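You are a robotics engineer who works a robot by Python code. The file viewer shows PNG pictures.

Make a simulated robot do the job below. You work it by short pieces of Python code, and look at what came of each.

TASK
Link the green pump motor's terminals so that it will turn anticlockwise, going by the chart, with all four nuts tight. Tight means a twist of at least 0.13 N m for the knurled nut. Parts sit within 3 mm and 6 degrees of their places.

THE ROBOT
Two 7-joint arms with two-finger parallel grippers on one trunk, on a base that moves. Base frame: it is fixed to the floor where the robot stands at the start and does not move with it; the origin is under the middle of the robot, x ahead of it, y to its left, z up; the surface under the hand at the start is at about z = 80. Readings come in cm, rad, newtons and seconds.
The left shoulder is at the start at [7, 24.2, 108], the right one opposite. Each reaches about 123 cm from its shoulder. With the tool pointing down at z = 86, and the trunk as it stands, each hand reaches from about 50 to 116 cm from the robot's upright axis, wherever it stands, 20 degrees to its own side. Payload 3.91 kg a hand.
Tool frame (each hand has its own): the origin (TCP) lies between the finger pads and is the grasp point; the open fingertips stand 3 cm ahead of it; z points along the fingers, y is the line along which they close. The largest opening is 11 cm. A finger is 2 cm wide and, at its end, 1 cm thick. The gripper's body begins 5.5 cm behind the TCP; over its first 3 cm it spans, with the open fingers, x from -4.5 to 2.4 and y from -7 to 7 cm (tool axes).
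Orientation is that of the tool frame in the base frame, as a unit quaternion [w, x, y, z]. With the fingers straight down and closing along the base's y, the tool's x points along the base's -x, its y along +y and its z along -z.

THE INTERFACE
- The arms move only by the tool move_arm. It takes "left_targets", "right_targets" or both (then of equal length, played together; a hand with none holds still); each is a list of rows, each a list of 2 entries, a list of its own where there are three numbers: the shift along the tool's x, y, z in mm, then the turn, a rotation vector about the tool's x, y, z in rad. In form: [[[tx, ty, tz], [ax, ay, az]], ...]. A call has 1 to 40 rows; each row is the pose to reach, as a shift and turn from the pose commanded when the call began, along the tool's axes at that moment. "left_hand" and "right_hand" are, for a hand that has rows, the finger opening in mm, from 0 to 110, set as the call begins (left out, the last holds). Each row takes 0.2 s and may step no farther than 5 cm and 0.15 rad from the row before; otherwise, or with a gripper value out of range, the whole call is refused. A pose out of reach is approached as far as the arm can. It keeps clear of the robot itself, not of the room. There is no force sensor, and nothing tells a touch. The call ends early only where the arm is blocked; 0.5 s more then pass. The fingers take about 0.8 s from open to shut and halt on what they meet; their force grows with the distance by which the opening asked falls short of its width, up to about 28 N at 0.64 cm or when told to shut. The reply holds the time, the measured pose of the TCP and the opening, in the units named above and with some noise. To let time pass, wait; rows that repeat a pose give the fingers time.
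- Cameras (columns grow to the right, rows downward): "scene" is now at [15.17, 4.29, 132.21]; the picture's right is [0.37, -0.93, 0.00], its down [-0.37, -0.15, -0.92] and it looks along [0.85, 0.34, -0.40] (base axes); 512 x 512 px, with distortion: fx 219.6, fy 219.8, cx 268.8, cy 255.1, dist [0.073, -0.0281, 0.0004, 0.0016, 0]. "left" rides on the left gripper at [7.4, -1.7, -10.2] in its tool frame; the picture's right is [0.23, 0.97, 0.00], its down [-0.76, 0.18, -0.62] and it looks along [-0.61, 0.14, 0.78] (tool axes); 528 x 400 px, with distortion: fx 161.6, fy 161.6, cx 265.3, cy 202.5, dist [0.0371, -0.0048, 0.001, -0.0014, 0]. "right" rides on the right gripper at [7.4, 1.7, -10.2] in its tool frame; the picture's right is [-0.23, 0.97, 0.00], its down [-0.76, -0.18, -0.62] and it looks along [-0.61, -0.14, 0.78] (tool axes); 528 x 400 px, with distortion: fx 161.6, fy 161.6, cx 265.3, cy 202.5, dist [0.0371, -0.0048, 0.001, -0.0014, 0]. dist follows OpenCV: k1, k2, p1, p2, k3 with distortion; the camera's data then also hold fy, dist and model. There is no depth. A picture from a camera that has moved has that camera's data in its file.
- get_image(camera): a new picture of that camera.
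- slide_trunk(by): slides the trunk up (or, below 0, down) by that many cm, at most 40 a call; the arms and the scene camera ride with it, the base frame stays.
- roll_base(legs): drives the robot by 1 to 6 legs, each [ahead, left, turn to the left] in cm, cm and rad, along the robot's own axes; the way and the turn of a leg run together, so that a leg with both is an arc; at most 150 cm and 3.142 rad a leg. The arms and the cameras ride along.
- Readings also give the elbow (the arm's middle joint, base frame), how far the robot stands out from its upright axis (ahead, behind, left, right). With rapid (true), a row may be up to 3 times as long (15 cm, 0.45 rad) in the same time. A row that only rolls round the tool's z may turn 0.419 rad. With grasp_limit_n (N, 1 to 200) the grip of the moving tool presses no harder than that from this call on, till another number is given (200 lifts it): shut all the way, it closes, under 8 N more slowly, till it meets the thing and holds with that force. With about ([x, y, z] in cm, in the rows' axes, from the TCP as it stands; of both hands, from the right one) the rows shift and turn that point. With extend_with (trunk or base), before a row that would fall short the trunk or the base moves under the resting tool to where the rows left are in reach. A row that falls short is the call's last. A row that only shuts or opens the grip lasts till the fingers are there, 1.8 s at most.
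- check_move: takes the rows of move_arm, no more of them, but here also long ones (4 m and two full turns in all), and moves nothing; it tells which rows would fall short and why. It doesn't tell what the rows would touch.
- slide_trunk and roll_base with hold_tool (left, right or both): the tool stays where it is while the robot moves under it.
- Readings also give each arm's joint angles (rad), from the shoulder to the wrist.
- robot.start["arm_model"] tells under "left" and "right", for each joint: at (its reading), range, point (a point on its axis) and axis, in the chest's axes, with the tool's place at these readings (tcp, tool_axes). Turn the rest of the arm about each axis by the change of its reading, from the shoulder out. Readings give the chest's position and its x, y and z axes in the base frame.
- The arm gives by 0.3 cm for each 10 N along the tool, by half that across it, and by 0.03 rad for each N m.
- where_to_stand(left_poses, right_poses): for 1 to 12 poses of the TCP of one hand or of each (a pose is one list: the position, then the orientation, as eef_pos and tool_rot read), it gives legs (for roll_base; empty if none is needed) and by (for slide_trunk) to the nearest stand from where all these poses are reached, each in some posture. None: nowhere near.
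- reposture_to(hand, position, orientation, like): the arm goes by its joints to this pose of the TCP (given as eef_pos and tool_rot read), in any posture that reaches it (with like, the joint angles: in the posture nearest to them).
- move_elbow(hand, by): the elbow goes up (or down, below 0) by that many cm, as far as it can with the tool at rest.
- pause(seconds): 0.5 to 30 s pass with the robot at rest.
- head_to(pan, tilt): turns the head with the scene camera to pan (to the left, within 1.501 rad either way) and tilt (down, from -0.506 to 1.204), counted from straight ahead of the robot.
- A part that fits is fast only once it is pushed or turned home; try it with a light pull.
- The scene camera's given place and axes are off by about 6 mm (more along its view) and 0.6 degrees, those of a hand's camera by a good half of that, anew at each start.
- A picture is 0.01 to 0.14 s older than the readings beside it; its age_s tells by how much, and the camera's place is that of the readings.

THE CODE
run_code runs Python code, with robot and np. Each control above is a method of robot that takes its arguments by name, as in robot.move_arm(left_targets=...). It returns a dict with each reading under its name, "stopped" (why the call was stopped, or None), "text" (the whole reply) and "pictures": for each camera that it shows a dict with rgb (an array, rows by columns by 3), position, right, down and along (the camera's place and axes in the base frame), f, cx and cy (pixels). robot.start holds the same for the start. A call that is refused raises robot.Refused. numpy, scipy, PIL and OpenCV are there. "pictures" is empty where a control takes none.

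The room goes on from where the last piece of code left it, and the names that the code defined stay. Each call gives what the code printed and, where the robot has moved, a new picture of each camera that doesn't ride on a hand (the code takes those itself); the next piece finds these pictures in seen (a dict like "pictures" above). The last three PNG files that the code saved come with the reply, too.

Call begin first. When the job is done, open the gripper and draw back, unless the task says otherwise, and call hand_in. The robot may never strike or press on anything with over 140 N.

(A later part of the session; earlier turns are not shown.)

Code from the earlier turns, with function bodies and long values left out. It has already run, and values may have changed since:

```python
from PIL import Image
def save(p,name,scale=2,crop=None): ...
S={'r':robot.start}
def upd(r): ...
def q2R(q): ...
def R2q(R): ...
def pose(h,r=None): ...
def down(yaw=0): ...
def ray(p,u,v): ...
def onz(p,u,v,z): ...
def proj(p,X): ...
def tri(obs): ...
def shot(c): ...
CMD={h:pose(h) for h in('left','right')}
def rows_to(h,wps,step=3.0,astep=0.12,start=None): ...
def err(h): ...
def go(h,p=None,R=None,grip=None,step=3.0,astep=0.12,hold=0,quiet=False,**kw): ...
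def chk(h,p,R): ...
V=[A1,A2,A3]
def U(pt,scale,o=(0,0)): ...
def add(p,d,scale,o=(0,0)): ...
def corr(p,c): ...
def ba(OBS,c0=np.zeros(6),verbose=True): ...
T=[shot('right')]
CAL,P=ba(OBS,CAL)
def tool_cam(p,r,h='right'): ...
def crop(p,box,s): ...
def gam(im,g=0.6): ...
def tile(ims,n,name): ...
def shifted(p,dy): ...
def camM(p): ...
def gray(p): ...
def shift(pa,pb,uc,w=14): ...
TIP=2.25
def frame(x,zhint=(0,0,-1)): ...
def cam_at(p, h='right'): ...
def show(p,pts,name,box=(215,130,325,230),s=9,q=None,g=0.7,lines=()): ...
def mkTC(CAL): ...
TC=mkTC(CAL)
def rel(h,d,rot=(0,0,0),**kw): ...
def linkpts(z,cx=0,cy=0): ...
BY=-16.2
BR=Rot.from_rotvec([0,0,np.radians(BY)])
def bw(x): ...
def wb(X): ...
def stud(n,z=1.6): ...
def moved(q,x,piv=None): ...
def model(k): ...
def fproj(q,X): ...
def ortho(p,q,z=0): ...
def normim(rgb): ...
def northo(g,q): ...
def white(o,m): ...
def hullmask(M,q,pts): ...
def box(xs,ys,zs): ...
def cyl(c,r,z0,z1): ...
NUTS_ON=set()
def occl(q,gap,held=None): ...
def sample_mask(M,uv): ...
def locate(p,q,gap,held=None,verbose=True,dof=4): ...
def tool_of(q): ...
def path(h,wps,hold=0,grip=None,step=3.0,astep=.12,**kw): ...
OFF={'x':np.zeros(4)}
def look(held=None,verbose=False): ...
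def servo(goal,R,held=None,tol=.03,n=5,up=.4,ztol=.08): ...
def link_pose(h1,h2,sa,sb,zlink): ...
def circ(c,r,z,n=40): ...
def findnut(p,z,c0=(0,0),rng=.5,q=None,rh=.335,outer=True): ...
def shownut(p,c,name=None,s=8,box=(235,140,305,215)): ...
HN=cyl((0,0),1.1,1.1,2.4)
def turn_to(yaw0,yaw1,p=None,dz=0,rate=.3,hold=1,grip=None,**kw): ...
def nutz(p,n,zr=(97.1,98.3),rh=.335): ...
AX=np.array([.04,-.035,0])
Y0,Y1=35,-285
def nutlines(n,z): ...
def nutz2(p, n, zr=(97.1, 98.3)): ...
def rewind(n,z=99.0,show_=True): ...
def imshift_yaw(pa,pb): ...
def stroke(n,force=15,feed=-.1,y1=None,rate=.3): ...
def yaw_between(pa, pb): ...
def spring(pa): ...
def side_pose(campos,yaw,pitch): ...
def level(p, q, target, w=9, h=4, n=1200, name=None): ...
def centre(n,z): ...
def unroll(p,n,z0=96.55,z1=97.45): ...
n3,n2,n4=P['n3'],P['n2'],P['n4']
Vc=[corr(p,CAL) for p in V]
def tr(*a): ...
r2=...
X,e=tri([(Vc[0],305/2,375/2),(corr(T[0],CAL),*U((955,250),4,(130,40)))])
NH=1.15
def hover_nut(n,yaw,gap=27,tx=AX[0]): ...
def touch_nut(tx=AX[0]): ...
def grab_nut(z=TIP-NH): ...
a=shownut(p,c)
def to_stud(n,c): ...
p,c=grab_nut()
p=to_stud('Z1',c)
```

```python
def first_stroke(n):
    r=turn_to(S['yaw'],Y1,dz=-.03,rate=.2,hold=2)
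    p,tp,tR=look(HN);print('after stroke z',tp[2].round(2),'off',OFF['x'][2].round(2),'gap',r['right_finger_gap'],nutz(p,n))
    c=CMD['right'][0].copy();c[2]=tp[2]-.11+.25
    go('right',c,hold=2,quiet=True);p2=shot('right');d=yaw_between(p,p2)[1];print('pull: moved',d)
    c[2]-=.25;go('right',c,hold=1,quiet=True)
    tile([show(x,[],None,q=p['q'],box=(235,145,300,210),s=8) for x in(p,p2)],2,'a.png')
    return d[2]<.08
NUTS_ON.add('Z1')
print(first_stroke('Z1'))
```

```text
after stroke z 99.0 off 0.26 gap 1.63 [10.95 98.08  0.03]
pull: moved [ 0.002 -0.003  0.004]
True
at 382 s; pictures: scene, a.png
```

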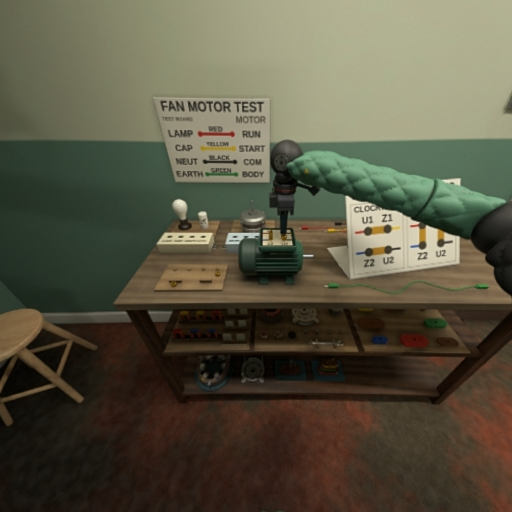

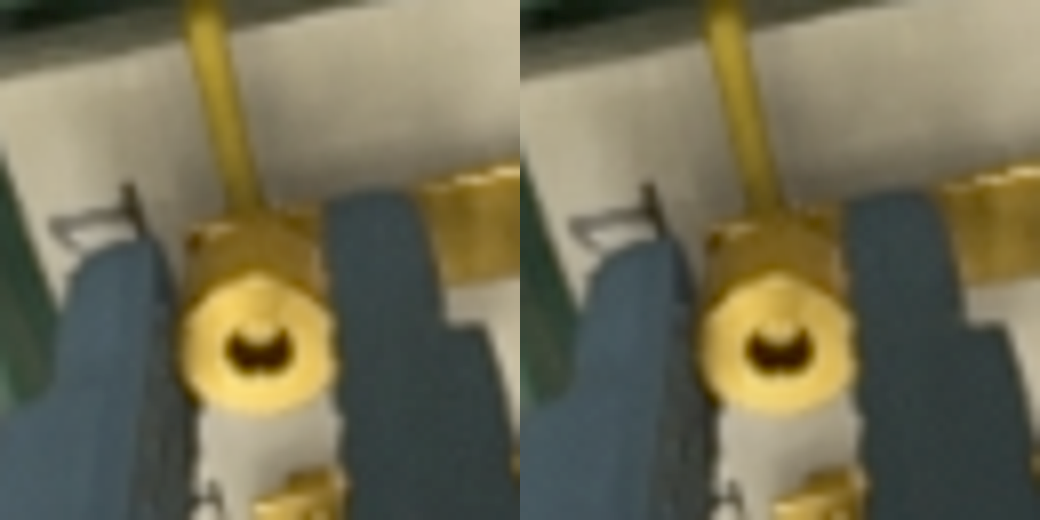

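```python
def rundown(n,N):
    ims=[]
    for k in range(N):
        p=rewind(n);ims.append(show(p,[],None,q=p['q'],box=(235,145,300,210),s=6,lines=nutlines(n,97.6)))
        if S['r']['right_elbow'][2]<104: print('elbow low');break
        p=stroke(n,force=15,feed=-.07)
    tile(ims,3,'a.png')
rundown('Z1',6)
```

```text
centred [-0.011 -0.001  0.032] nut top 97.96 97.91 elbow [46.45, -6.99, 109.77] j7 -2.838
 end z 98.91 off 0.09 lag 0.15 gap 1.64 j7 2.749 t 392.0
 centred [-0.016  0.022  0.039] nut top 97.86 97.8 elbow [46.77, -6.65, 109.19] j7 -2.827
 end z 98.84 off 0.11 lag 0.05 gap 1.65 j7 2.747 t 404.4
 centred [-0.005  0.017 -0.018] nut top 97.78 97.79 elbow [46.78, -6.72, 110.41] j7 -2.834
 end z 98.9 off 0.08 lag -0.0 gap 1.66 j7 2.758 t 414.9
 centred [ 0.001  0.016 -0.017] nut top 97.68 97.68 elbow [46.78, -6.69, 109.56] j7 -2.833
 end z 98.93 off 0.11 lag 0.24 gap 1.66 j7 2.752 t 425.5
 centred [ 0.022  0.039 -0.055] nut top 97.62 97.63 elbow [46.95, -6.61, 108.6] j7 -2.833
 end z 98.9 off 0.08 lag 0.14 gap 1.65 j7 2.749 t 436.3
 centred [-0.045  0.004  0.058] nut top 97.62 97.63 elbow [46.61, -6.52, 107.99] j7 -2.827
 end z 98.85 off 0.08 lag 0.08 gap 1.68 j7 2.745 t 448.0
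at 448 s; pictures: scene, a.png
```

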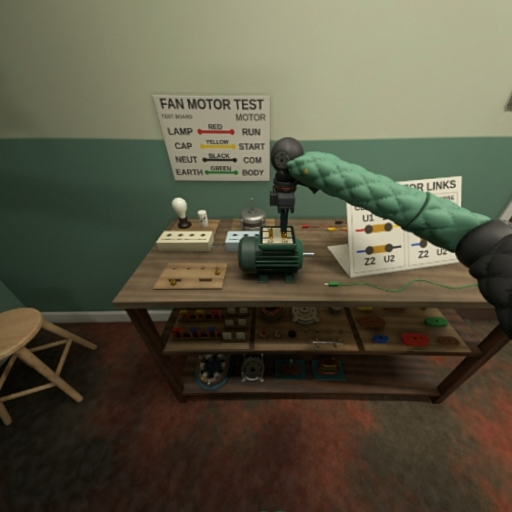

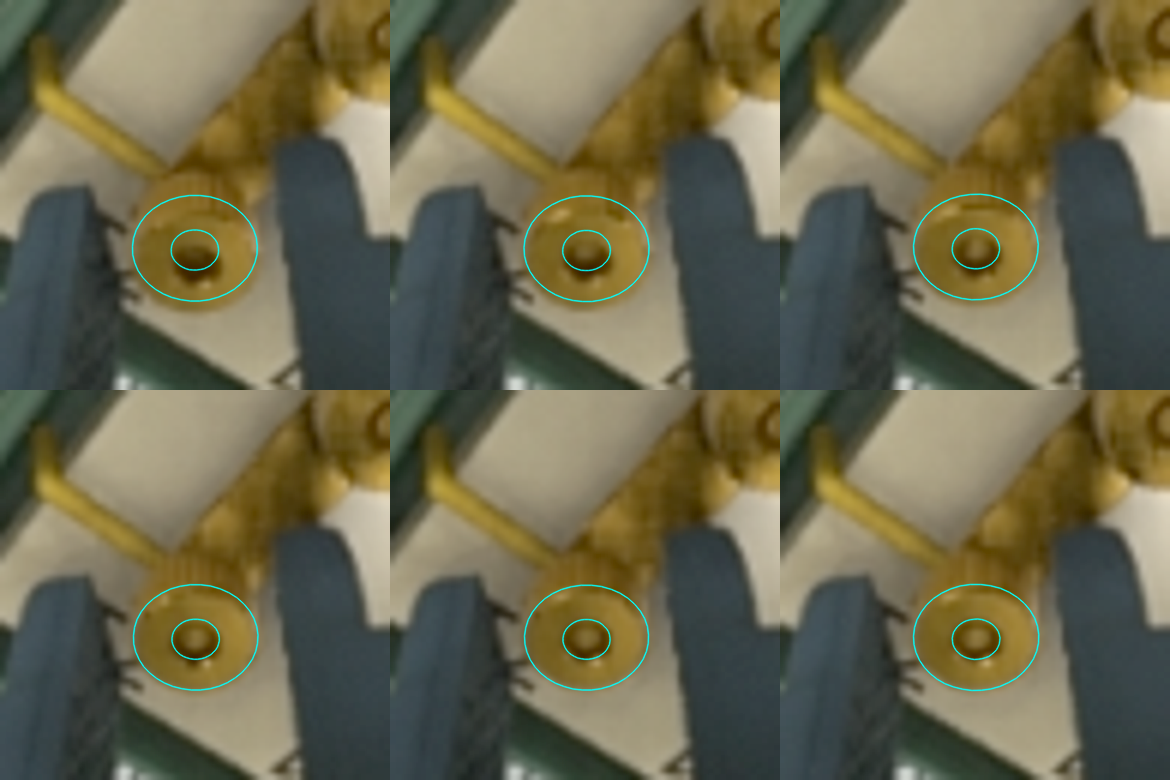

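```python
def tighten(n):
    p=rewind(n,z=98.9)
    go('right',grip=0,hold=5,grasp_limit_n=200,quiet=True)
    turn_to(S['yaw'],S['yaw']-130,rate=.1,hold=1)
    out=[]
    for rep in range(2):
        if rep: 
            centre(n,98.9);go('right',grip=0,hold=5,grasp_limit_n=200,quiet=True)
        for k in range(10): turn_to(S['yaw'],S['yaw']-2.5,hold=1)
        pb,tp,tR=look(HN);print(' z',tp[2].round(2),'lag',np.degrees((tR*down(S['yaw']).inv()).as_rotvec())[2].round(2))
        spring(pb)
tighten('Z1')
```

```text
centred [-0.013  0.034  0.012] nut top 97.64 97.68 elbow [46.65, -6.78, 109.41] j7 -2.829
 z 98.92 lag 0.12
 spring deg 0.057 = N m 0.033 [ 0.008 -0.009  0.051] 77 dj7 0.0
 z 98.95 lag 0.16
 spring deg 0.065 = N m 0.038 [ 0.017 -0.014  0.016] 51 dj7 0.0
at 478 s; pictures: scene
```

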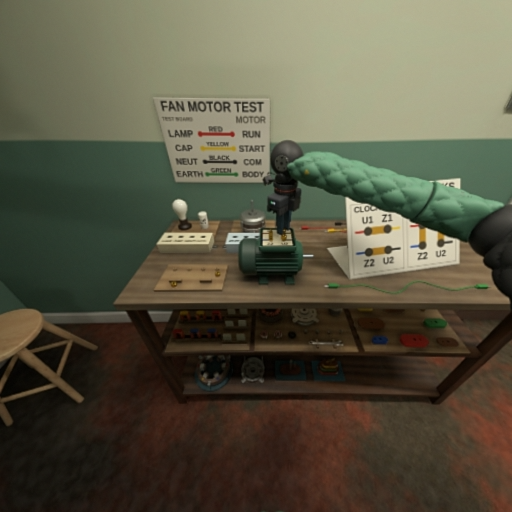

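```python
def lagmap(n,N=30,stepd=2.5,z=98.9):
    p,e=centre(n,z)
    j0=S['r']['right_joint angles'][6]
    r=go('right',grip=0,hold=5,grasp_limit_n=200,quiet=True)
    y0=S['yaw'];seq=[];L=[]
    pa,_,_=look(HN);cum=-yaw_between(p,pa)[0];seq.append(pa)
    for k in range(1,N+1):
        r=turn_to(S['yaw'],y0-stepd*k,hold=1)
        pb,tp,tR=look(HN);cum+=-yaw_between(pa,pb)[0];pa=pb;seq.append(pb)
        L.append((stepd*k-cum,stepd*k-np.degrees(r['right_joint angles'][6]-j0),r['right_finger_gap'],np.degrees((tR*down(S['yaw']).inv()).as_rotvec())[2]))
    L=np.array(L)
    for i,nm in enumerate(('flow','j7','gap','loc')): print(nm,L[:,i].round(2).tolist())
    Kn=np.array([unroll(p,n) for p in seq])
    Image.fromarray(np.clip(128+Kn*12,0,255).astype(np.uint8)).resize((960,len(seq)*20),Image.NEAREST).save('a.png')
    spring(pb);return seq,L
seq,L=lagmap('Z1',36)
```

```text
flow [0.27, 0.43, 0.53, 0.52, 0.72, 1.12, 1.24, 1.37, 1.08, 1.09, 1.1, 1.14, 0.81, 0.73, 0.56, 0.64, 0.72, 0.83, 0.98, 0.88, 0.97, 0.95, 0.92, 0.43, 0.5, 0.59, 0.57, 0.58, 0.59, 0.71, 0.91, 1.0, 0.99, 0.91, 0.79, 0.9]
j7 [0.09, 0.07, -0.01, -0.2, -0.11, -0.01, 0.2, 0.35, -0.02, 0.08, 0.17, 0.15, -0.1, -0.12, -0.32, -0.34, -0.24, -0.03, 0.17, 0.1, 0.19, 0.17, 0.26, -0.45, -0.24, -0.15, -0.11, -0.02, -0.15, 0.06, 0.27, 0.36, 0.4, 0.09, 0.07, 0.16]
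gap [1.64, 1.64, 1.63, 1.63, 1.61, 1.61, 1.63, 1.63, 1.64, 1.66, 1.66, 1.66, 1.66, 1.61, 1.6, 1.6, 1.6, 1.6, 1.65, 1.65, 1.65, 1.66, 1.61, 1.61, 1.61, 1.61, 1.66, 1.65, 1.65, 1.62, 1.62, 1.62, 1.62, 1.63, 1.64, 1.64]
loc [0.24, 0.27, 0.14, 0.0, 0.08, 0.27, 0.46, 0.61, 0.26, 0.32, 0.36, 0.44, 0.17, 0.17, 0.03, 0.14, 0.22, 0.34, 0.46, 0.39, 0.54, 0.5, 0.5, 0.06, 0.14, 0.14, 0.09, 0.09, 0.1, 0.18, 0.39, 0.48, 0.42, 0.32, 0.2, 0.28]
 spring deg 0.548 = N m 0.319 [ 0.022 -0.015  0.003] 125 dj7 0.008
at 500 s; pictures: scene, a.png
```

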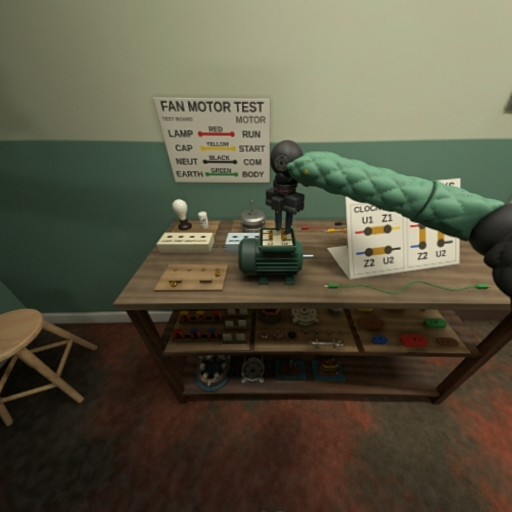

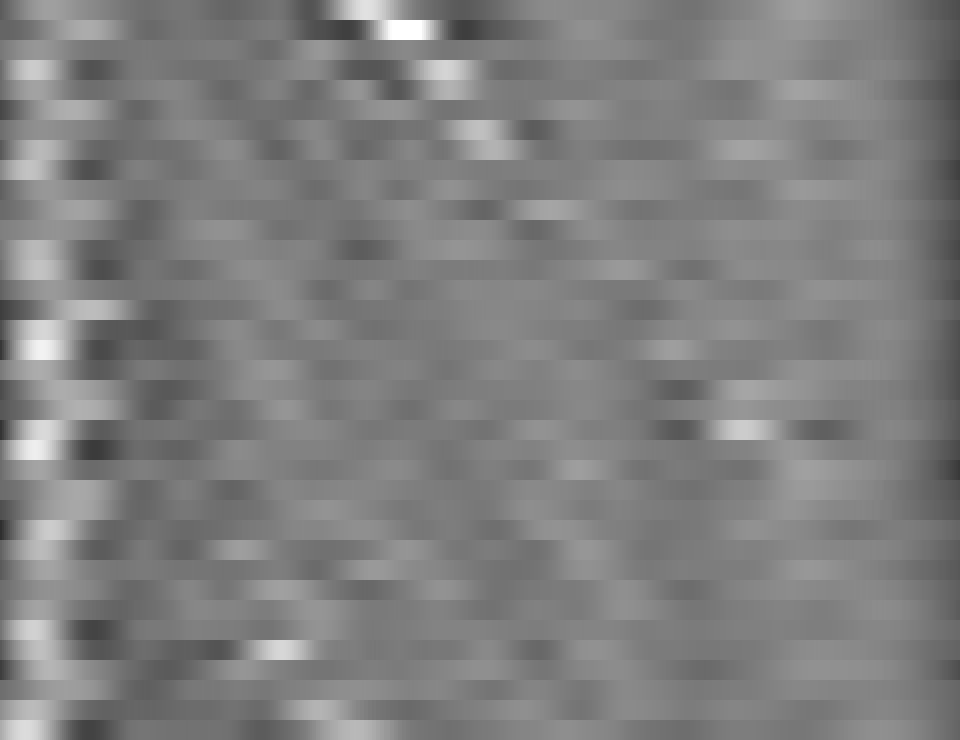

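```python
go('right',CMD['right'][0]+[0,0,4],step=1.5,quiet=True)
p,c=hover_nut(n2,BY,tx=-.08)
rd=[X for X,_ in r2];rd=[rd[0],rd[1],rd[3],rd[2]]
Rr=CMD['right'][1]
rt=[c+Rr.inv().apply(np.array([X[0],X[1],82.45])-[n2[0],n2[1],82.6]) for X in rd];print(np.array(rt))
show(p,[c],'a.png',q=TC,box=(225,135,315,225),s=10,lines=[circ(c,.88,c[2]),rt])
```

```text
hover [ 0.32 -0.13  2.7 ] 5.552246
 hover [0.01 0.02 2.7 ] 6.0294886
 hover [-0.12  0.01  2.7 ] 6.2237577
[[-1.25  -2.13   2.85 ]
 [-1.941 -2.061  2.85 ]
 [-1.964  1.848  2.85 ]
 [-1.254  1.797  2.85 ]]
at 514 s; pictures: scene, a.png
```

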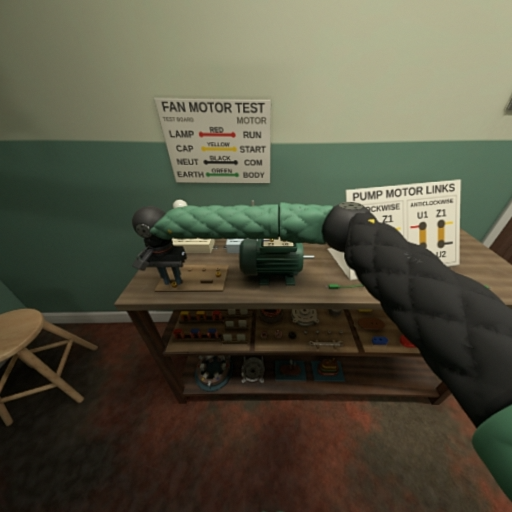

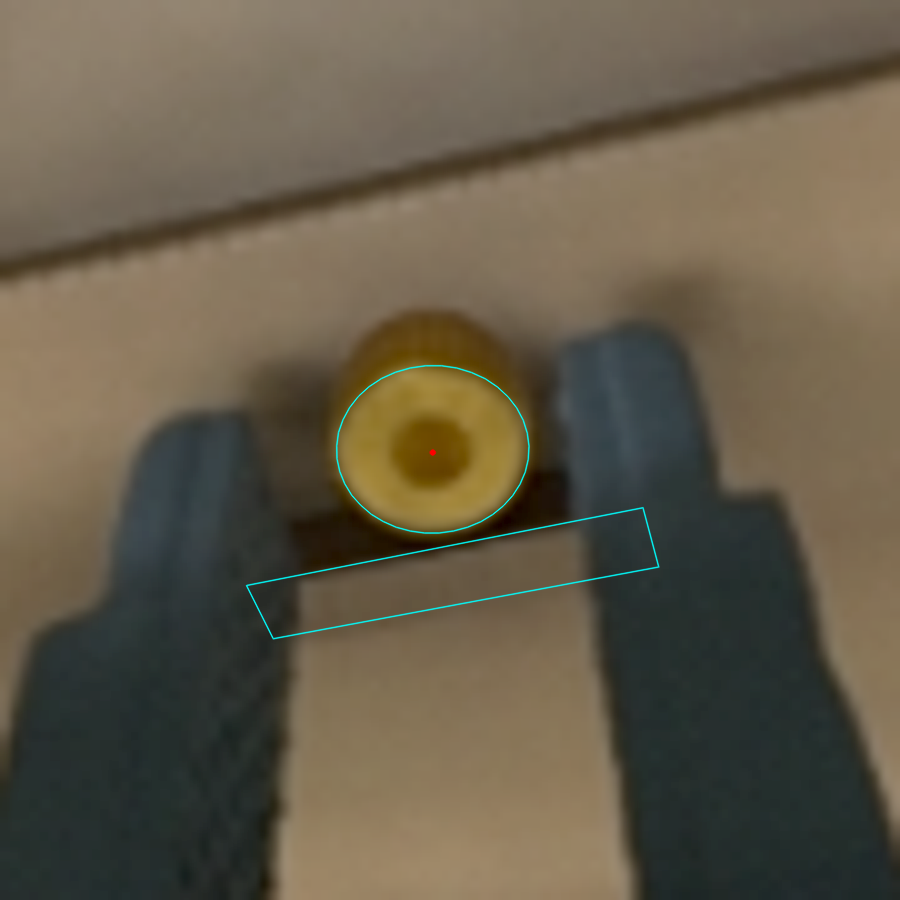

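```python
for z in (84.7,84.3):
    c_=CMD['right'][0].copy();c_[2]=z;r=go('right',c_,step=.3,hold=1)
assert err('right')[0][2]<.3
p,c=touch_nut();shownut(p,c,'a.png',s=12)
```

```text
right t 514.8 pos [80.89 67.49 84.79] err [0.176 0.011 0.09 ] [-0.13  -0.097  0.102] gap 2.67 j7 -1.625
right t 515.6 pos [80.85 67.48 84.3 ] err [0.136 0.001 0.   ] [-0.13  -0.097 -0.012] gap 2.67 j7 -1.625
 touch [-0.05 -0.09  1.1 ] 5.261144 83.71000000000001 83.78
at 517 s; pictures: scene, a.png
```

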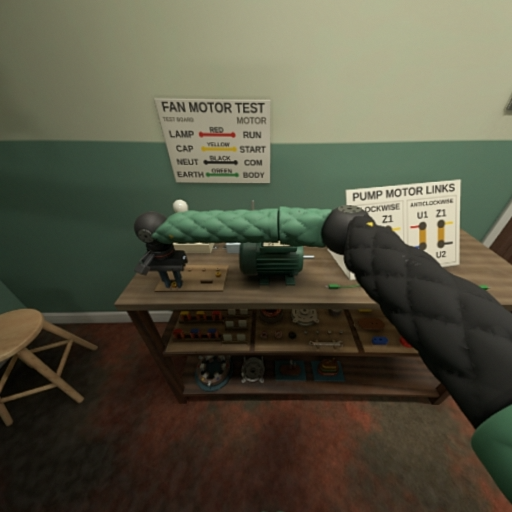

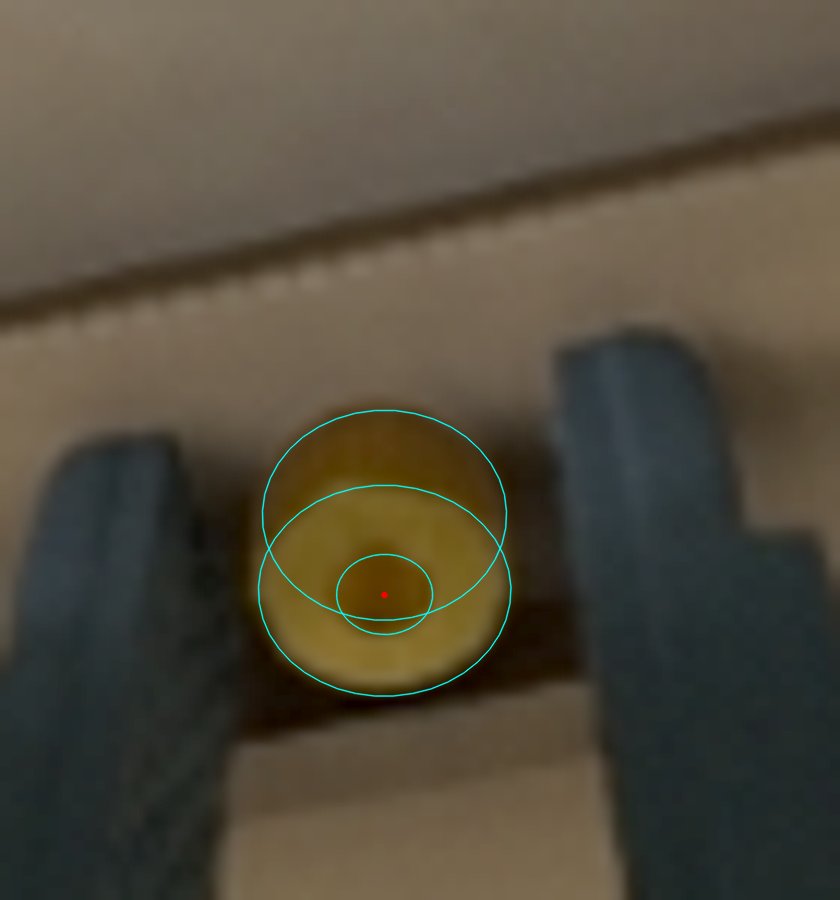

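```python
p,c=grab_nut();shownut(p,c,'a.png',s=12)
```

```text
right t 520.0 pos [80.9  67.3  86.64] err [ 0.186 -0.179  0.04 ] [-0.113  0.016 -0.012] gap 1.66 j7 -1.621
 held [-0.03 -0.02  1.1 ] 6.1504164
at 520 s; pictures: scene, a.png
```

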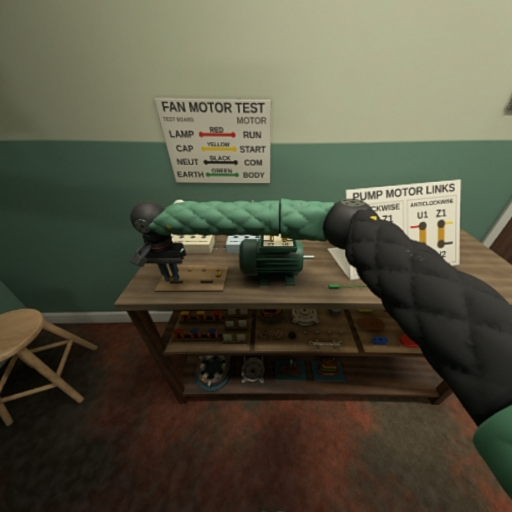

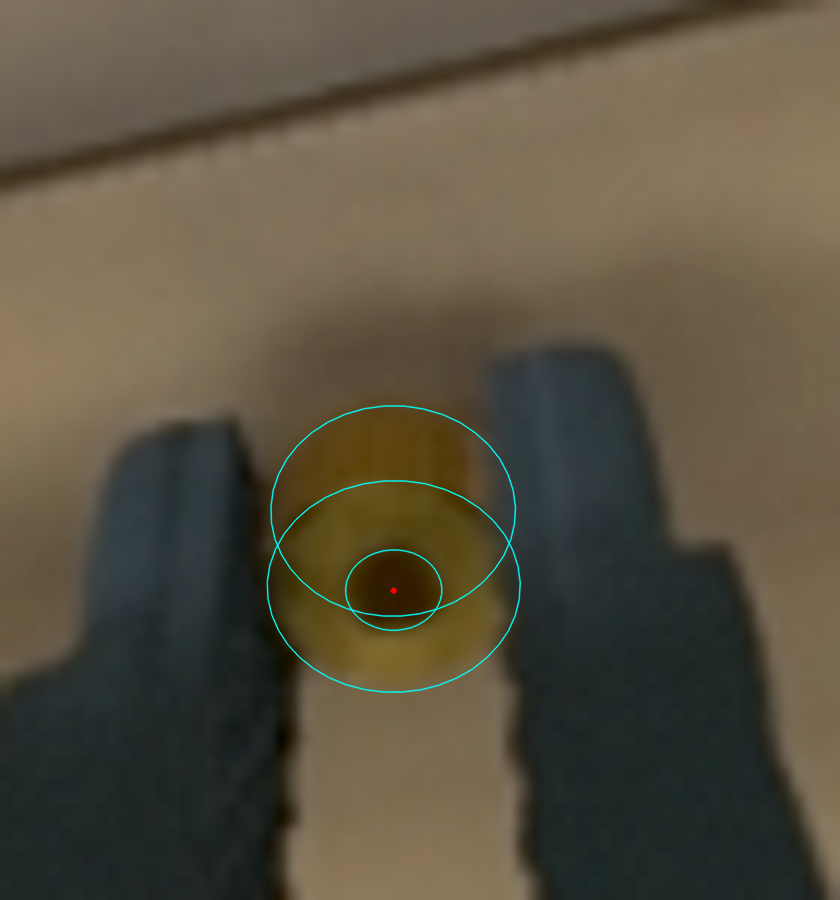

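```python
c=np.array([0.01,-.03,1.1])
p=to_stud('U1',c);print(S['r']['right_joint angles'],S['r']['right_elbow'])
```

```text
servo err [ 0.07   0.208 -0.771] yaw 0.1
 servo err [ 0.007  0.012 -0.069] yaw 0.08
99.65 [ 0.012 -0.009 -0.107] nut bottom 97.59 off 0.0
99.47 [ 0.029 -0.006 -0.303] nut bottom 97.4 off -0.01
99.29 [ 0.023  0.022 -0.526] nut bottom 97.17 off -0.05
99.11 [-0.001 -0.002 -0.736] nut bottom 96.96 off -0.08
98.93 [-0.001 -0.003 -0.735] nut bottom 96.97 off 0.1
98.75 [ 0.002 -0.003 -0.74 ] nut bottom 96.96 off 0.27
[1.578, 0.48, -1.442, 1.696, -1.557, 1.696, -2.796] [49.03, -4.43, 111.88]
at 532 s; pictures: scene, a.png
```

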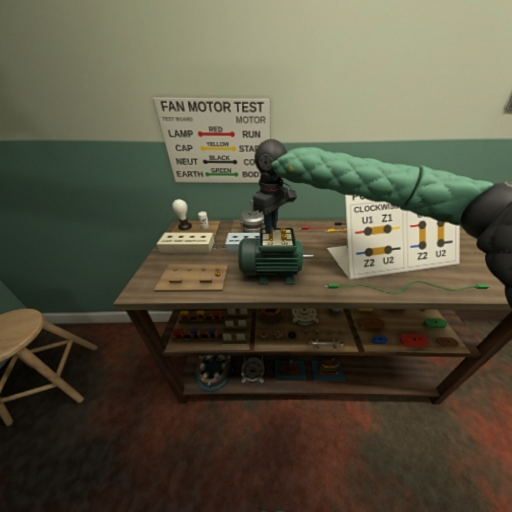

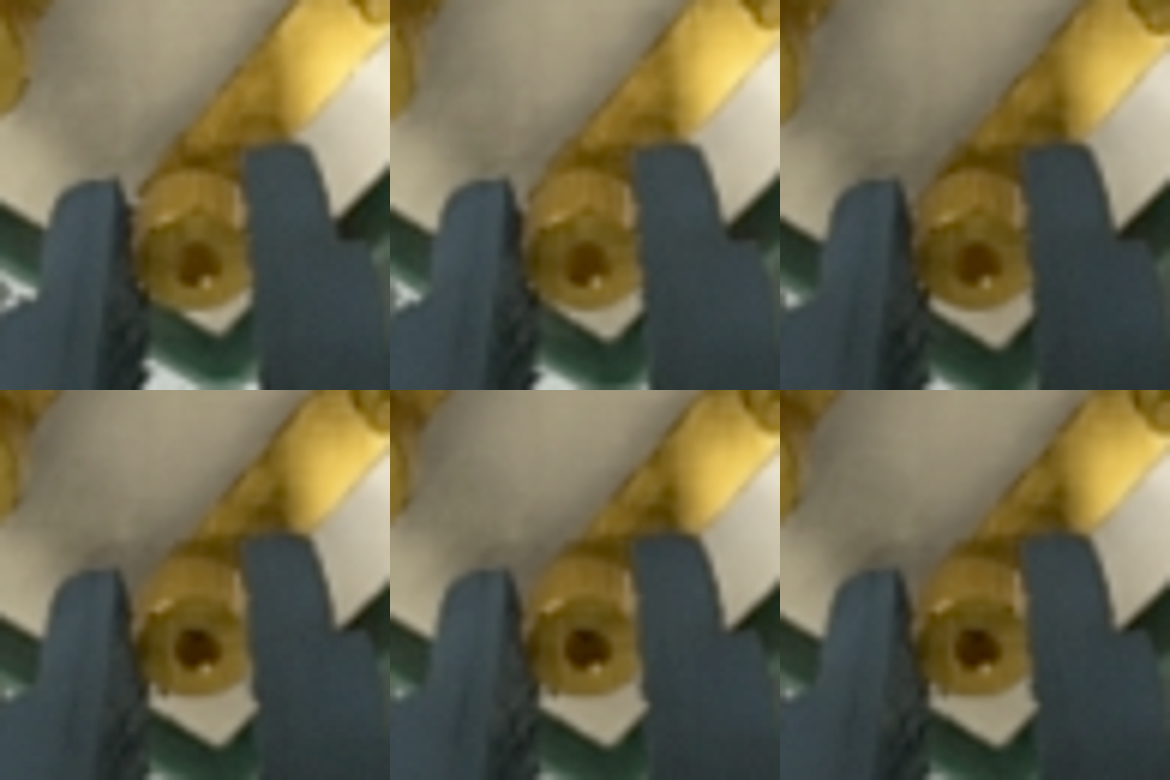

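```python
go('right',CMD['right'][0]+[0,0,.1],quiet=True)
NUTS_ON.add('U1')
ok=first_stroke('U1');print(ok)
if ok: rundown('U1',6)
```

```text
after stroke z 99.04 off 0.22 gap 1.65 [10.349 98.02   0.   ]
pull: moved [0.004 0.002 0.006]
True
 centred [-0.013 -0.047 -0.04 ] nut top 97.92 97.88 elbow [48.99, -3.95, 110.83] j7 -2.791
 end z 98.92 off 0.13 lag -0.29 gap 1.64 j7 2.793 t 550.7
 centred [0.024 0.029 0.004] nut top 97.86 97.81 elbow [49.1, -4.48, 109.85] j7 -2.796
 end z 98.88 off 0.11 lag -0.14 gap 1.69 j7 2.789 t 562.2
 centred [-0.025  0.02   0.071] nut top 97.76 97.74 elbow [49.17, -3.82, 108.91] j7 -2.798
 end z 98.9 off 0.13 lag -0.28 gap 1.66 j7 2.791 t 574.0
 centred [ 0.001 -0.015  0.024] nut top 97.66 97.66 elbow [48.98, -4.0, 108.99] j7 -2.794
 end z 99.0 off 0.17 lag 0.08 gap 1.66 j7 2.78 t 585.6
 centred [-0.003 -0.063 -0.06 ] nut top 97.62 97.6 elbow [49.41, -3.93, 108.94] j7 -2.796
 end z 98.95 off 0.15 lag -0.16 gap 1.65 j7 2.786 t 599.2
 centred [ 0.007 -0.004 -0.02 ] nut top 97.6 97.62 elbow [49.13, -4.01, 108.75] j7 -2.791
 end z 98.88 off 0.14 lag -0.04 gap 1.7 j7 2.786 t 610.7
at 611 s; pictures: scene, a.png
```

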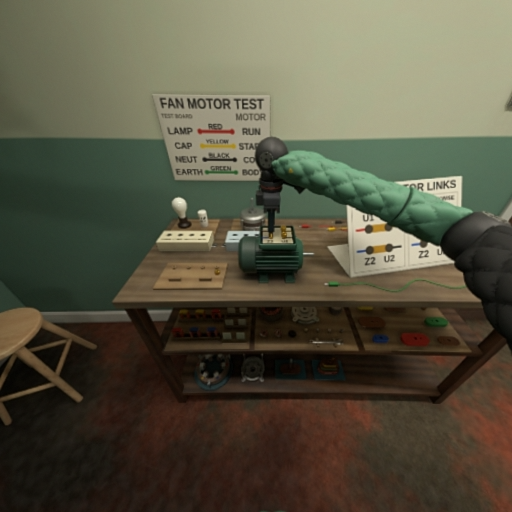

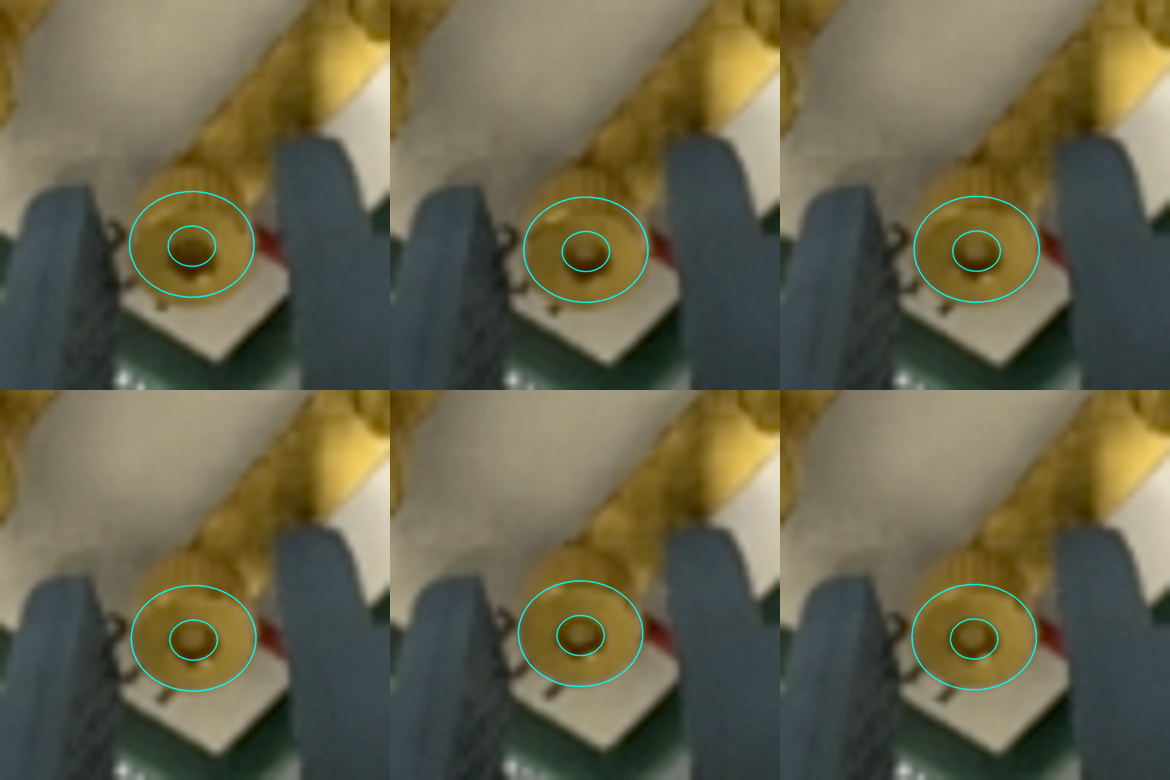

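```python
def tighten(n):
    p=rewind(n,z=98.9)
    go('right',grip=0,hold=5,grasp_limit_n=200,quiet=True)
    turn_to(S['yaw'],S['yaw']-170,rate=.1,hold=1)
    L=[];seq=[];j0=S['r']['right_joint angles'][6]
    for k in range(1,45):
        r=turn_to(S['yaw'],S['yaw']-2.5,hold=1)
        pb,tp,tR=look(HN);seq.append(pb)
        L.append((np.degrees((tR*down(S['yaw']).inv()).as_rotvec())[2],2.5*k-np.degrees(r['right_joint angles'][6]-j0),r['right_finger_gap']))
        A=np.array(L);m=A[:,0]+A[:,1]
        if k>=22 and m[-1]>np.percentile(m[-16:],75):break
    for i,nm in enumerate(('loc','j7','gap')): print(nm,A[:,i].round(2).tolist())
    Kn=np.array([unroll(p,n) for p in seq])
    Image.fromarray(np.clip(128+Kn*12,0,255).astype(np.uint8)).resize((960,len(seq)*20),Image.NEAREST).save('a.png')
    spring(pb)
tighten('U1')
```

```text
centred [-0.02   0.015 -0.011] nut top 97.6 97.63 elbow [49.12, -3.85, 108.44] j7 -2.796
loc [0.35, 0.24, 0.3, 0.38, 0.36, 0.42, 0.12, 0.27, 0.45, 0.61, 0.12, 0.34, 0.21, 0.21, 0.29, 0.18, 0.18, 0.15, 0.27, 0.37, 0.45, 0.63]
j7 [-0.19, -0.27, -0.18, -0.08, -0.05, 0.05, -0.26, -0.17, -0.07, 0.25, -0.17, 0.03, -0.1, -0.07, -0.09, -0.05, -0.19, -0.26, -0.17, -0.08, 0.13, 0.23]
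gap [1.64, 1.64, 1.64, 1.62, 1.62, 1.61, 1.61, 1.6, 1.6, 1.63, 1.63, 1.64, 1.63, 1.63, 1.63, 1.63, 1.64, 1.63, 1.63, 1.59, 1.59, 1.62]
 spring deg 0.717 = N m 0.417 [ 0.031  0.012 -0.005] 82 dj7 0.009
at 637 s; pictures: scene, a.png
```

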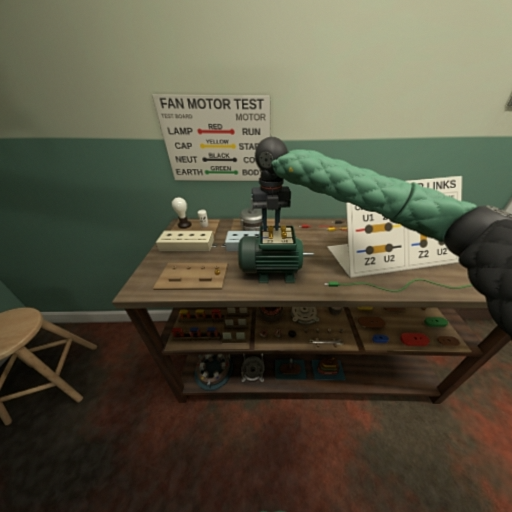

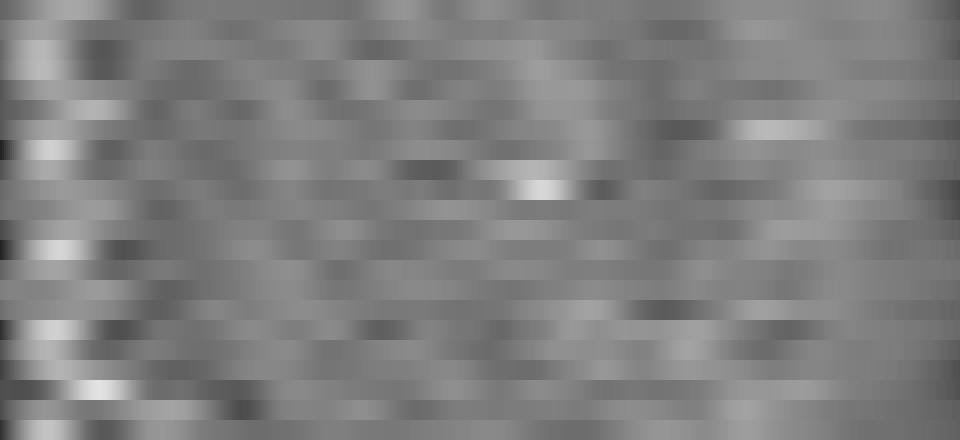

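```python
go('right',CMD['right'][0]+[0,0,6],step=1.5,quiet=True,grip=24)
turn_to(S['yaw'],-106.2,rate=.4,hold=0)
go('right',[n4[0],n4[1],105],quiet=True)
r=go('right',[n4[0],n4[1],94],step=2)
r=go('right',[n4[0],n4[1],88.5],step=1,hold=2);print(r['right_elbow'])
p=shot('scene');save(p,'a.png',6,(160,170,340,300))
p=shot('right');save(p,'b.png',2)
```

```text
right t 644.1 pos [82.1  53.39 93.95] err [ 0.019  0.06  -0.05 ] [-0.229  0.114 -0.06 ] gap 2.43 j7 -0.154
right t 645.8 pos [82.1  53.24 88.42] err [ 0.019 -0.09  -0.08 ] [-0.229  0.114 -0.06 ] gap 2.43 j7 -0.155
[56.72, 9.47, 106.4]
at 646 s; pictures: scene, a.png, b.png
```

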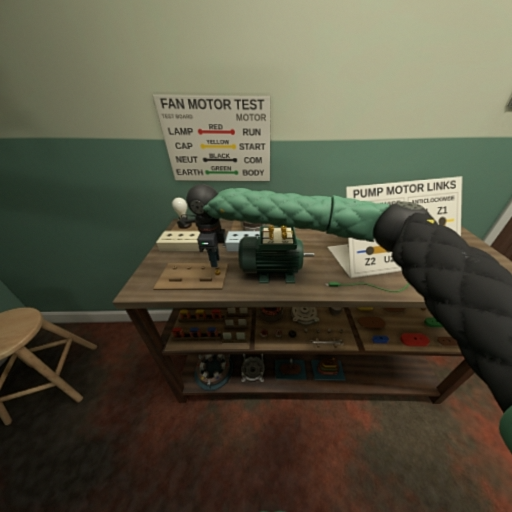

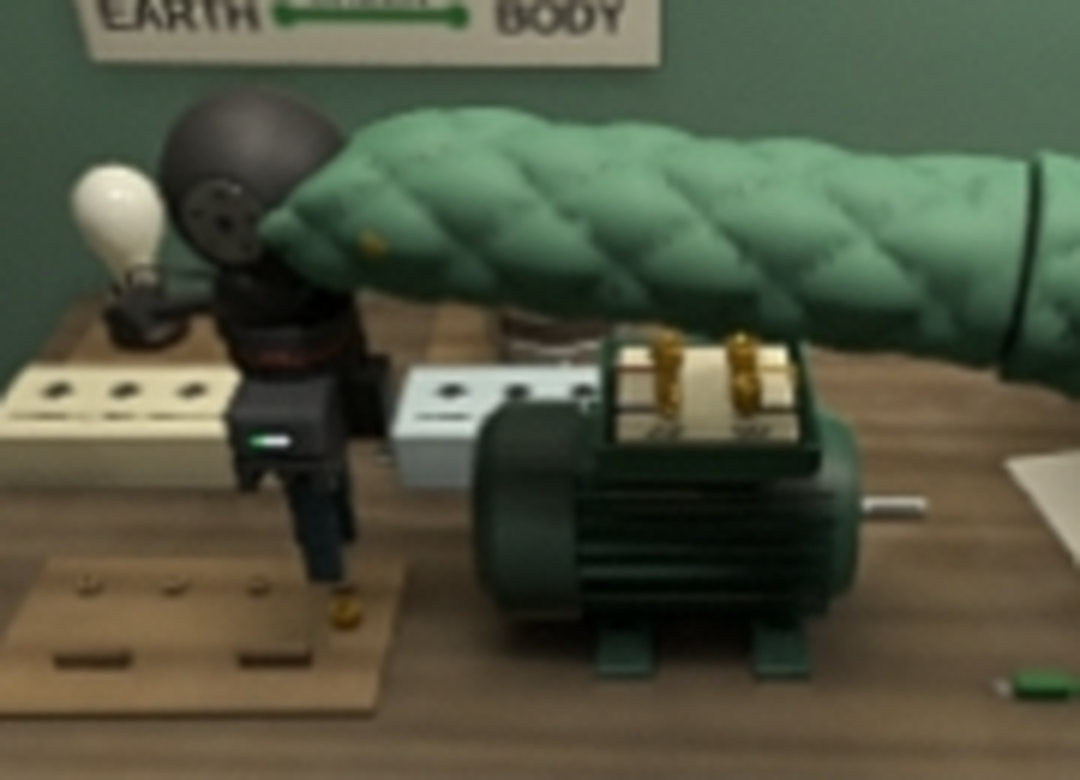

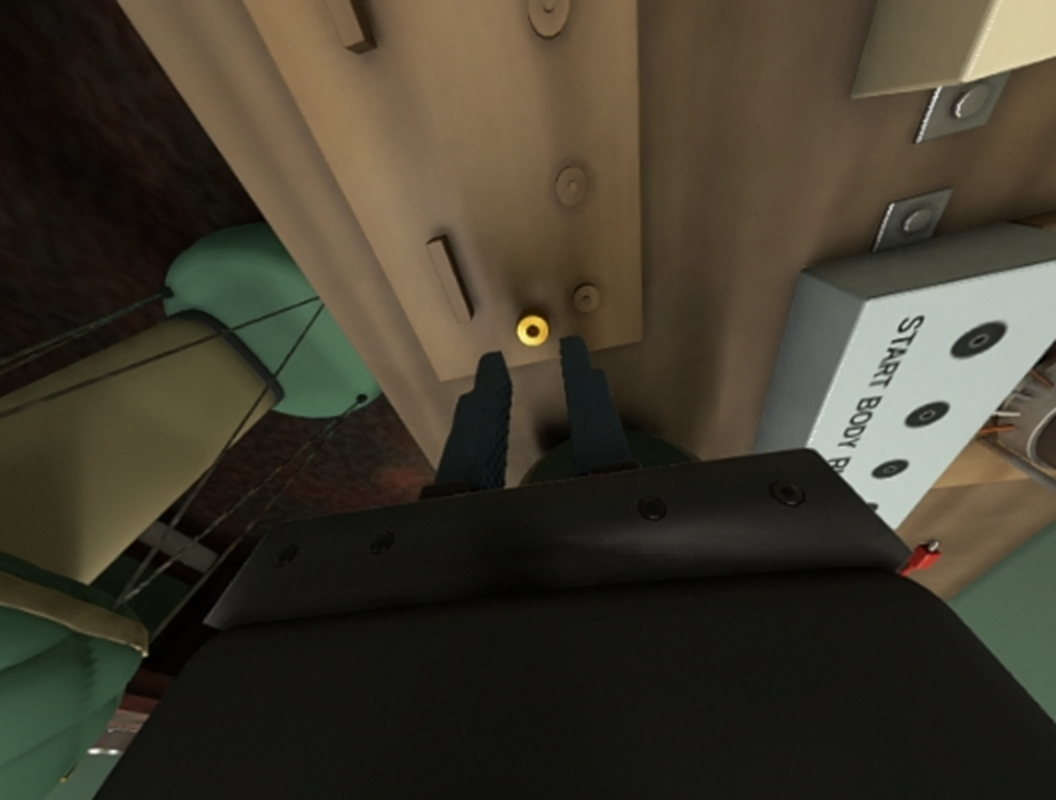

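```python
r=upd(robot.move_elbow(hand='right',by=9));print(r['right_elbow'],r['right_joint angles'],err('right'))
go('right',[n4[0],n4[1],85.2],hold=2,step=.8)
for i in range(3):
    p=shot('right');z=85.3-81.45-NH;c,sc=findnut(p,z);print(' hover',c,sc,p['position'][2]-10.18)
    d=c-[AX[0],AX[1],z]
    if np.linalg.norm(d)<.06:break
    rel('right',d*.9,hold=2,quiet=True)
print(S['r']['right_elbow'])
show(p,[c],'b.png',q=TC,box=(225,135,315,225),s=10,lines=[circ(c,.88,c[2])])
p=shot('scene');save(p,'a.png',6,(160,170,340,300))
```

```text
[56.76, 9.79, 114.52] [1.656, 0.178, -1.719, 1.587, -1.494, 1.433, -0.155] (array([ 0.029,  0.04 , -0.05 ]), array([-0.138,  0.183,  0.1  ]))
right t 648.5 pos [82.13 53.33 85.13] err [ 0.049  0.    -0.07 ] [-0.069  0.092 -0.06 ] gap 2.43 j7 -0.154
 hover [-0.35 -0.25  2.7 ] 7.8905087 85.12
 hover [ 0.15 -0.13  2.7 ] 6.6359878 85.16
 hover [ 0.04 -0.06  2.7 ] 7.119978 85.25
[56.61, 9.79, 112.8]
at 650 s; pictures: scene, b.png, a.png
```

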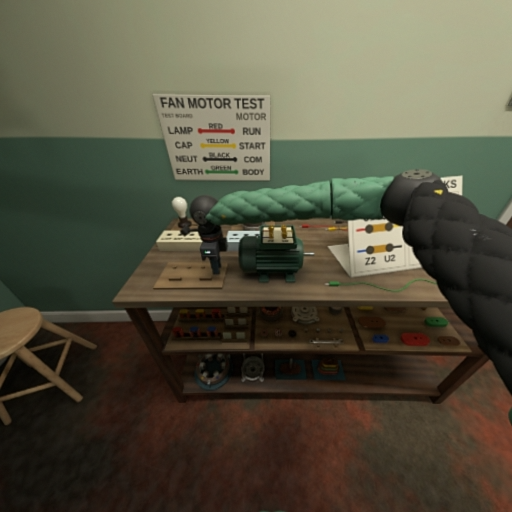

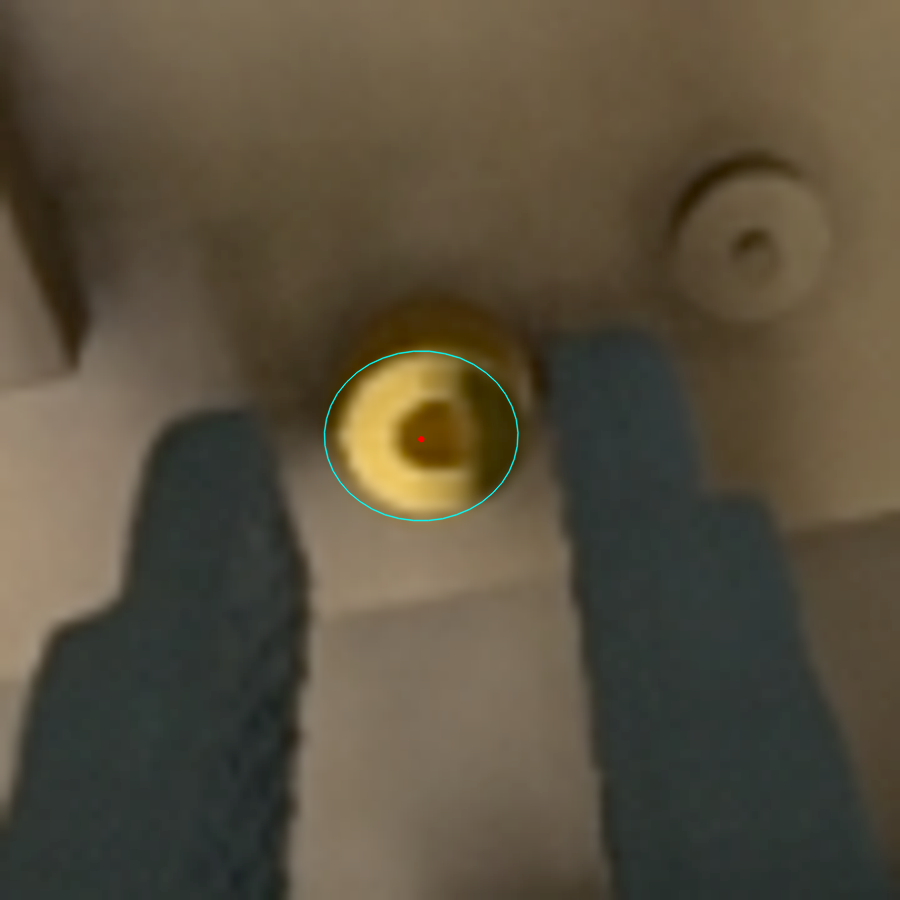

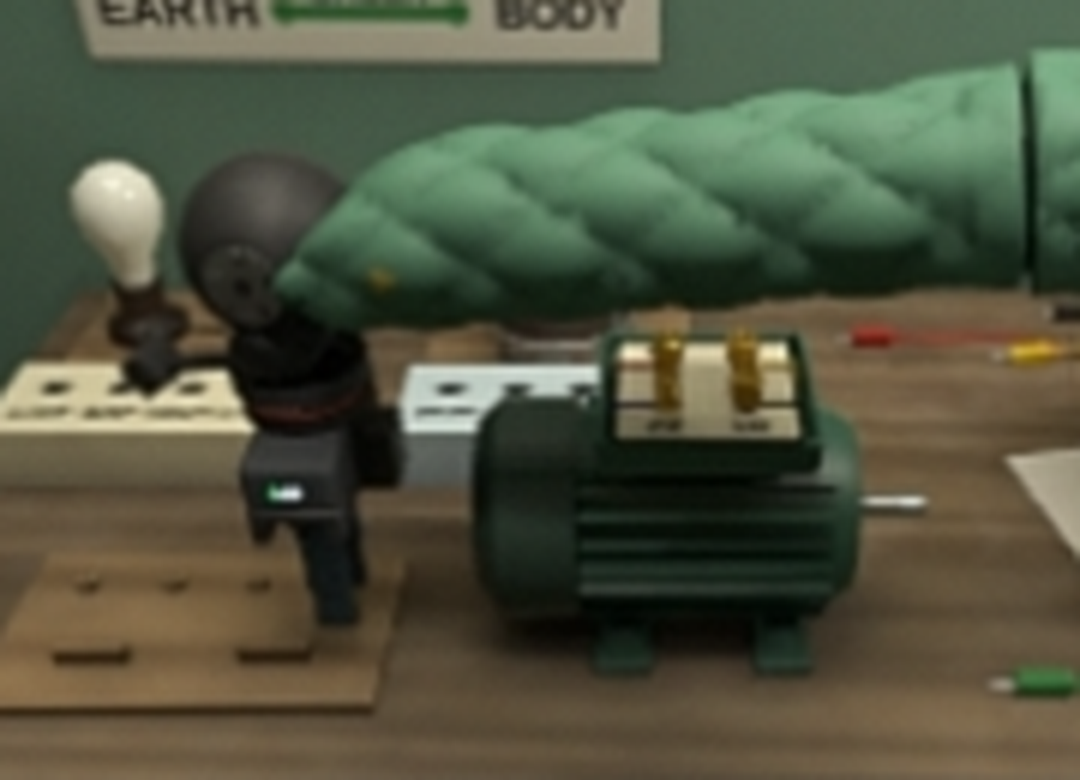

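```python
print(onz(TC,*U((435,435),10,(225,135)),2.62),onz(TC,*U((752,245),10,(225,135)),3.35))
rel('right',[0,.04,0.5],hold=1,step=.3)
r=rel('right',[0,0,0.4],hold=1,step=.3)
assert err('right')[0][2]<.3
p,c=touch_nut();a=shownut(p,c)
if pose('right')[0][2]<83.95:
    p,c=grab_nut()
tile([a,shownut(p,c)],2,'a.png')
```

```text
[0.092 0.084 2.62 ] [0.888 3.13  3.35 ]
right t 650.6 pos [81.87 53.11 84.71] err [ 0.089 -0.044  0.01 ] [-0.138  0.183 -0.06 ] gap 2.43 j7 -0.148
right t 651.3 pos [81.78 53.17 84.31] err [-0.001  0.016  0.01 ] [-0.138  0.183 -0.06 ] gap 2.43 j7 -0.148
 touch [ 0.16 -0.13  1.1 ] 3.8896012 83.75 83.85
right t 656.1 pos [81.82 53.4  86.73] err [0.039 0.246 0.13 ] [0.183 0.138 0.031] gap 1.68 j7 -0.148
 held [-0.23  0.22  1.1 ] 2.822854
at 656 s; pictures: scene, a.png
```

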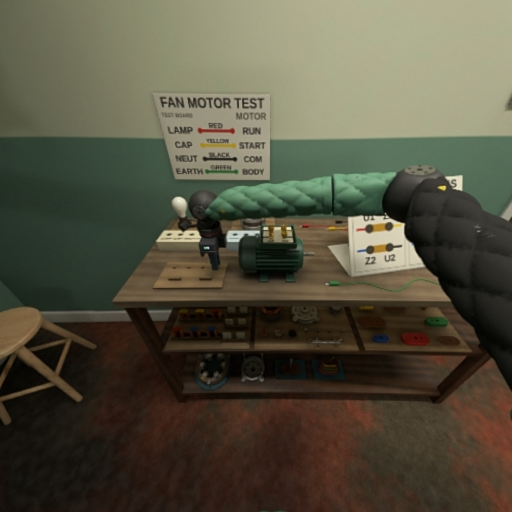

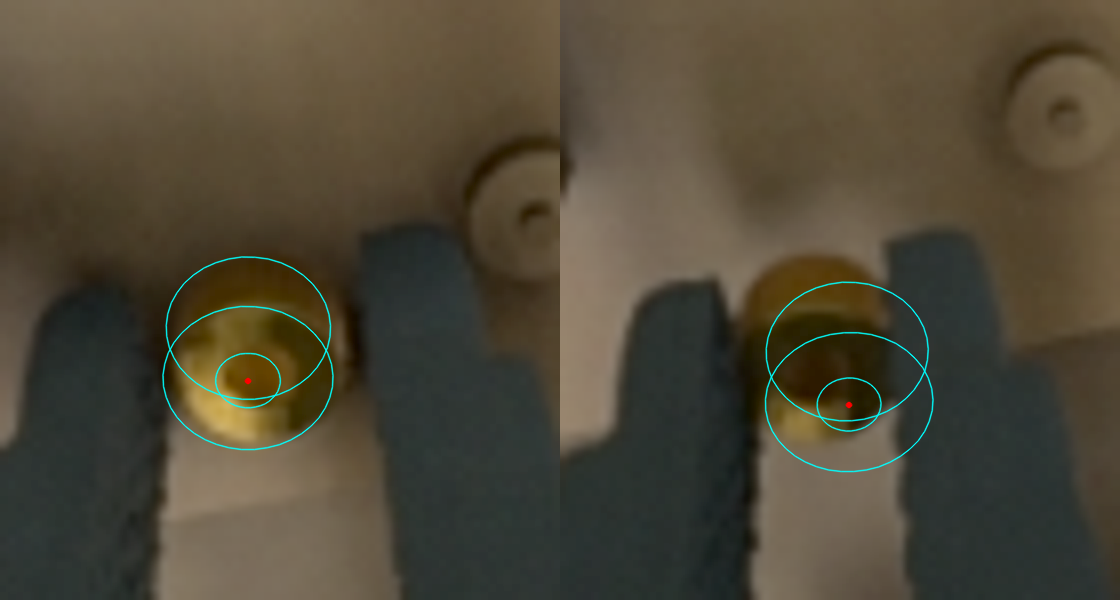

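```python
go('right',[CMD['right'][0][0],CMD['right'][0][1],105],quiet=True,step=2)
s=stud('Z2');go('right',[s[0],s[1],105],quiet=True)
ims=[]
for y in(-16,Y0):
    turn_to(S['yaw'],y,rate=.3,hold=1);p=shot('right');c,sc=findnut(p,1.1,c0=(.15,-.03),rng=.16);print(c,sc);ims.append(shownut(p,c))
tile(ims,2,'a.png')
```

```text
[ 0.15 -0.02  1.1 ] 6.6339216
[ 0.14 -0.04  1.1 ] 5.3607187
at 663 s; pictures: scene, a.png
```

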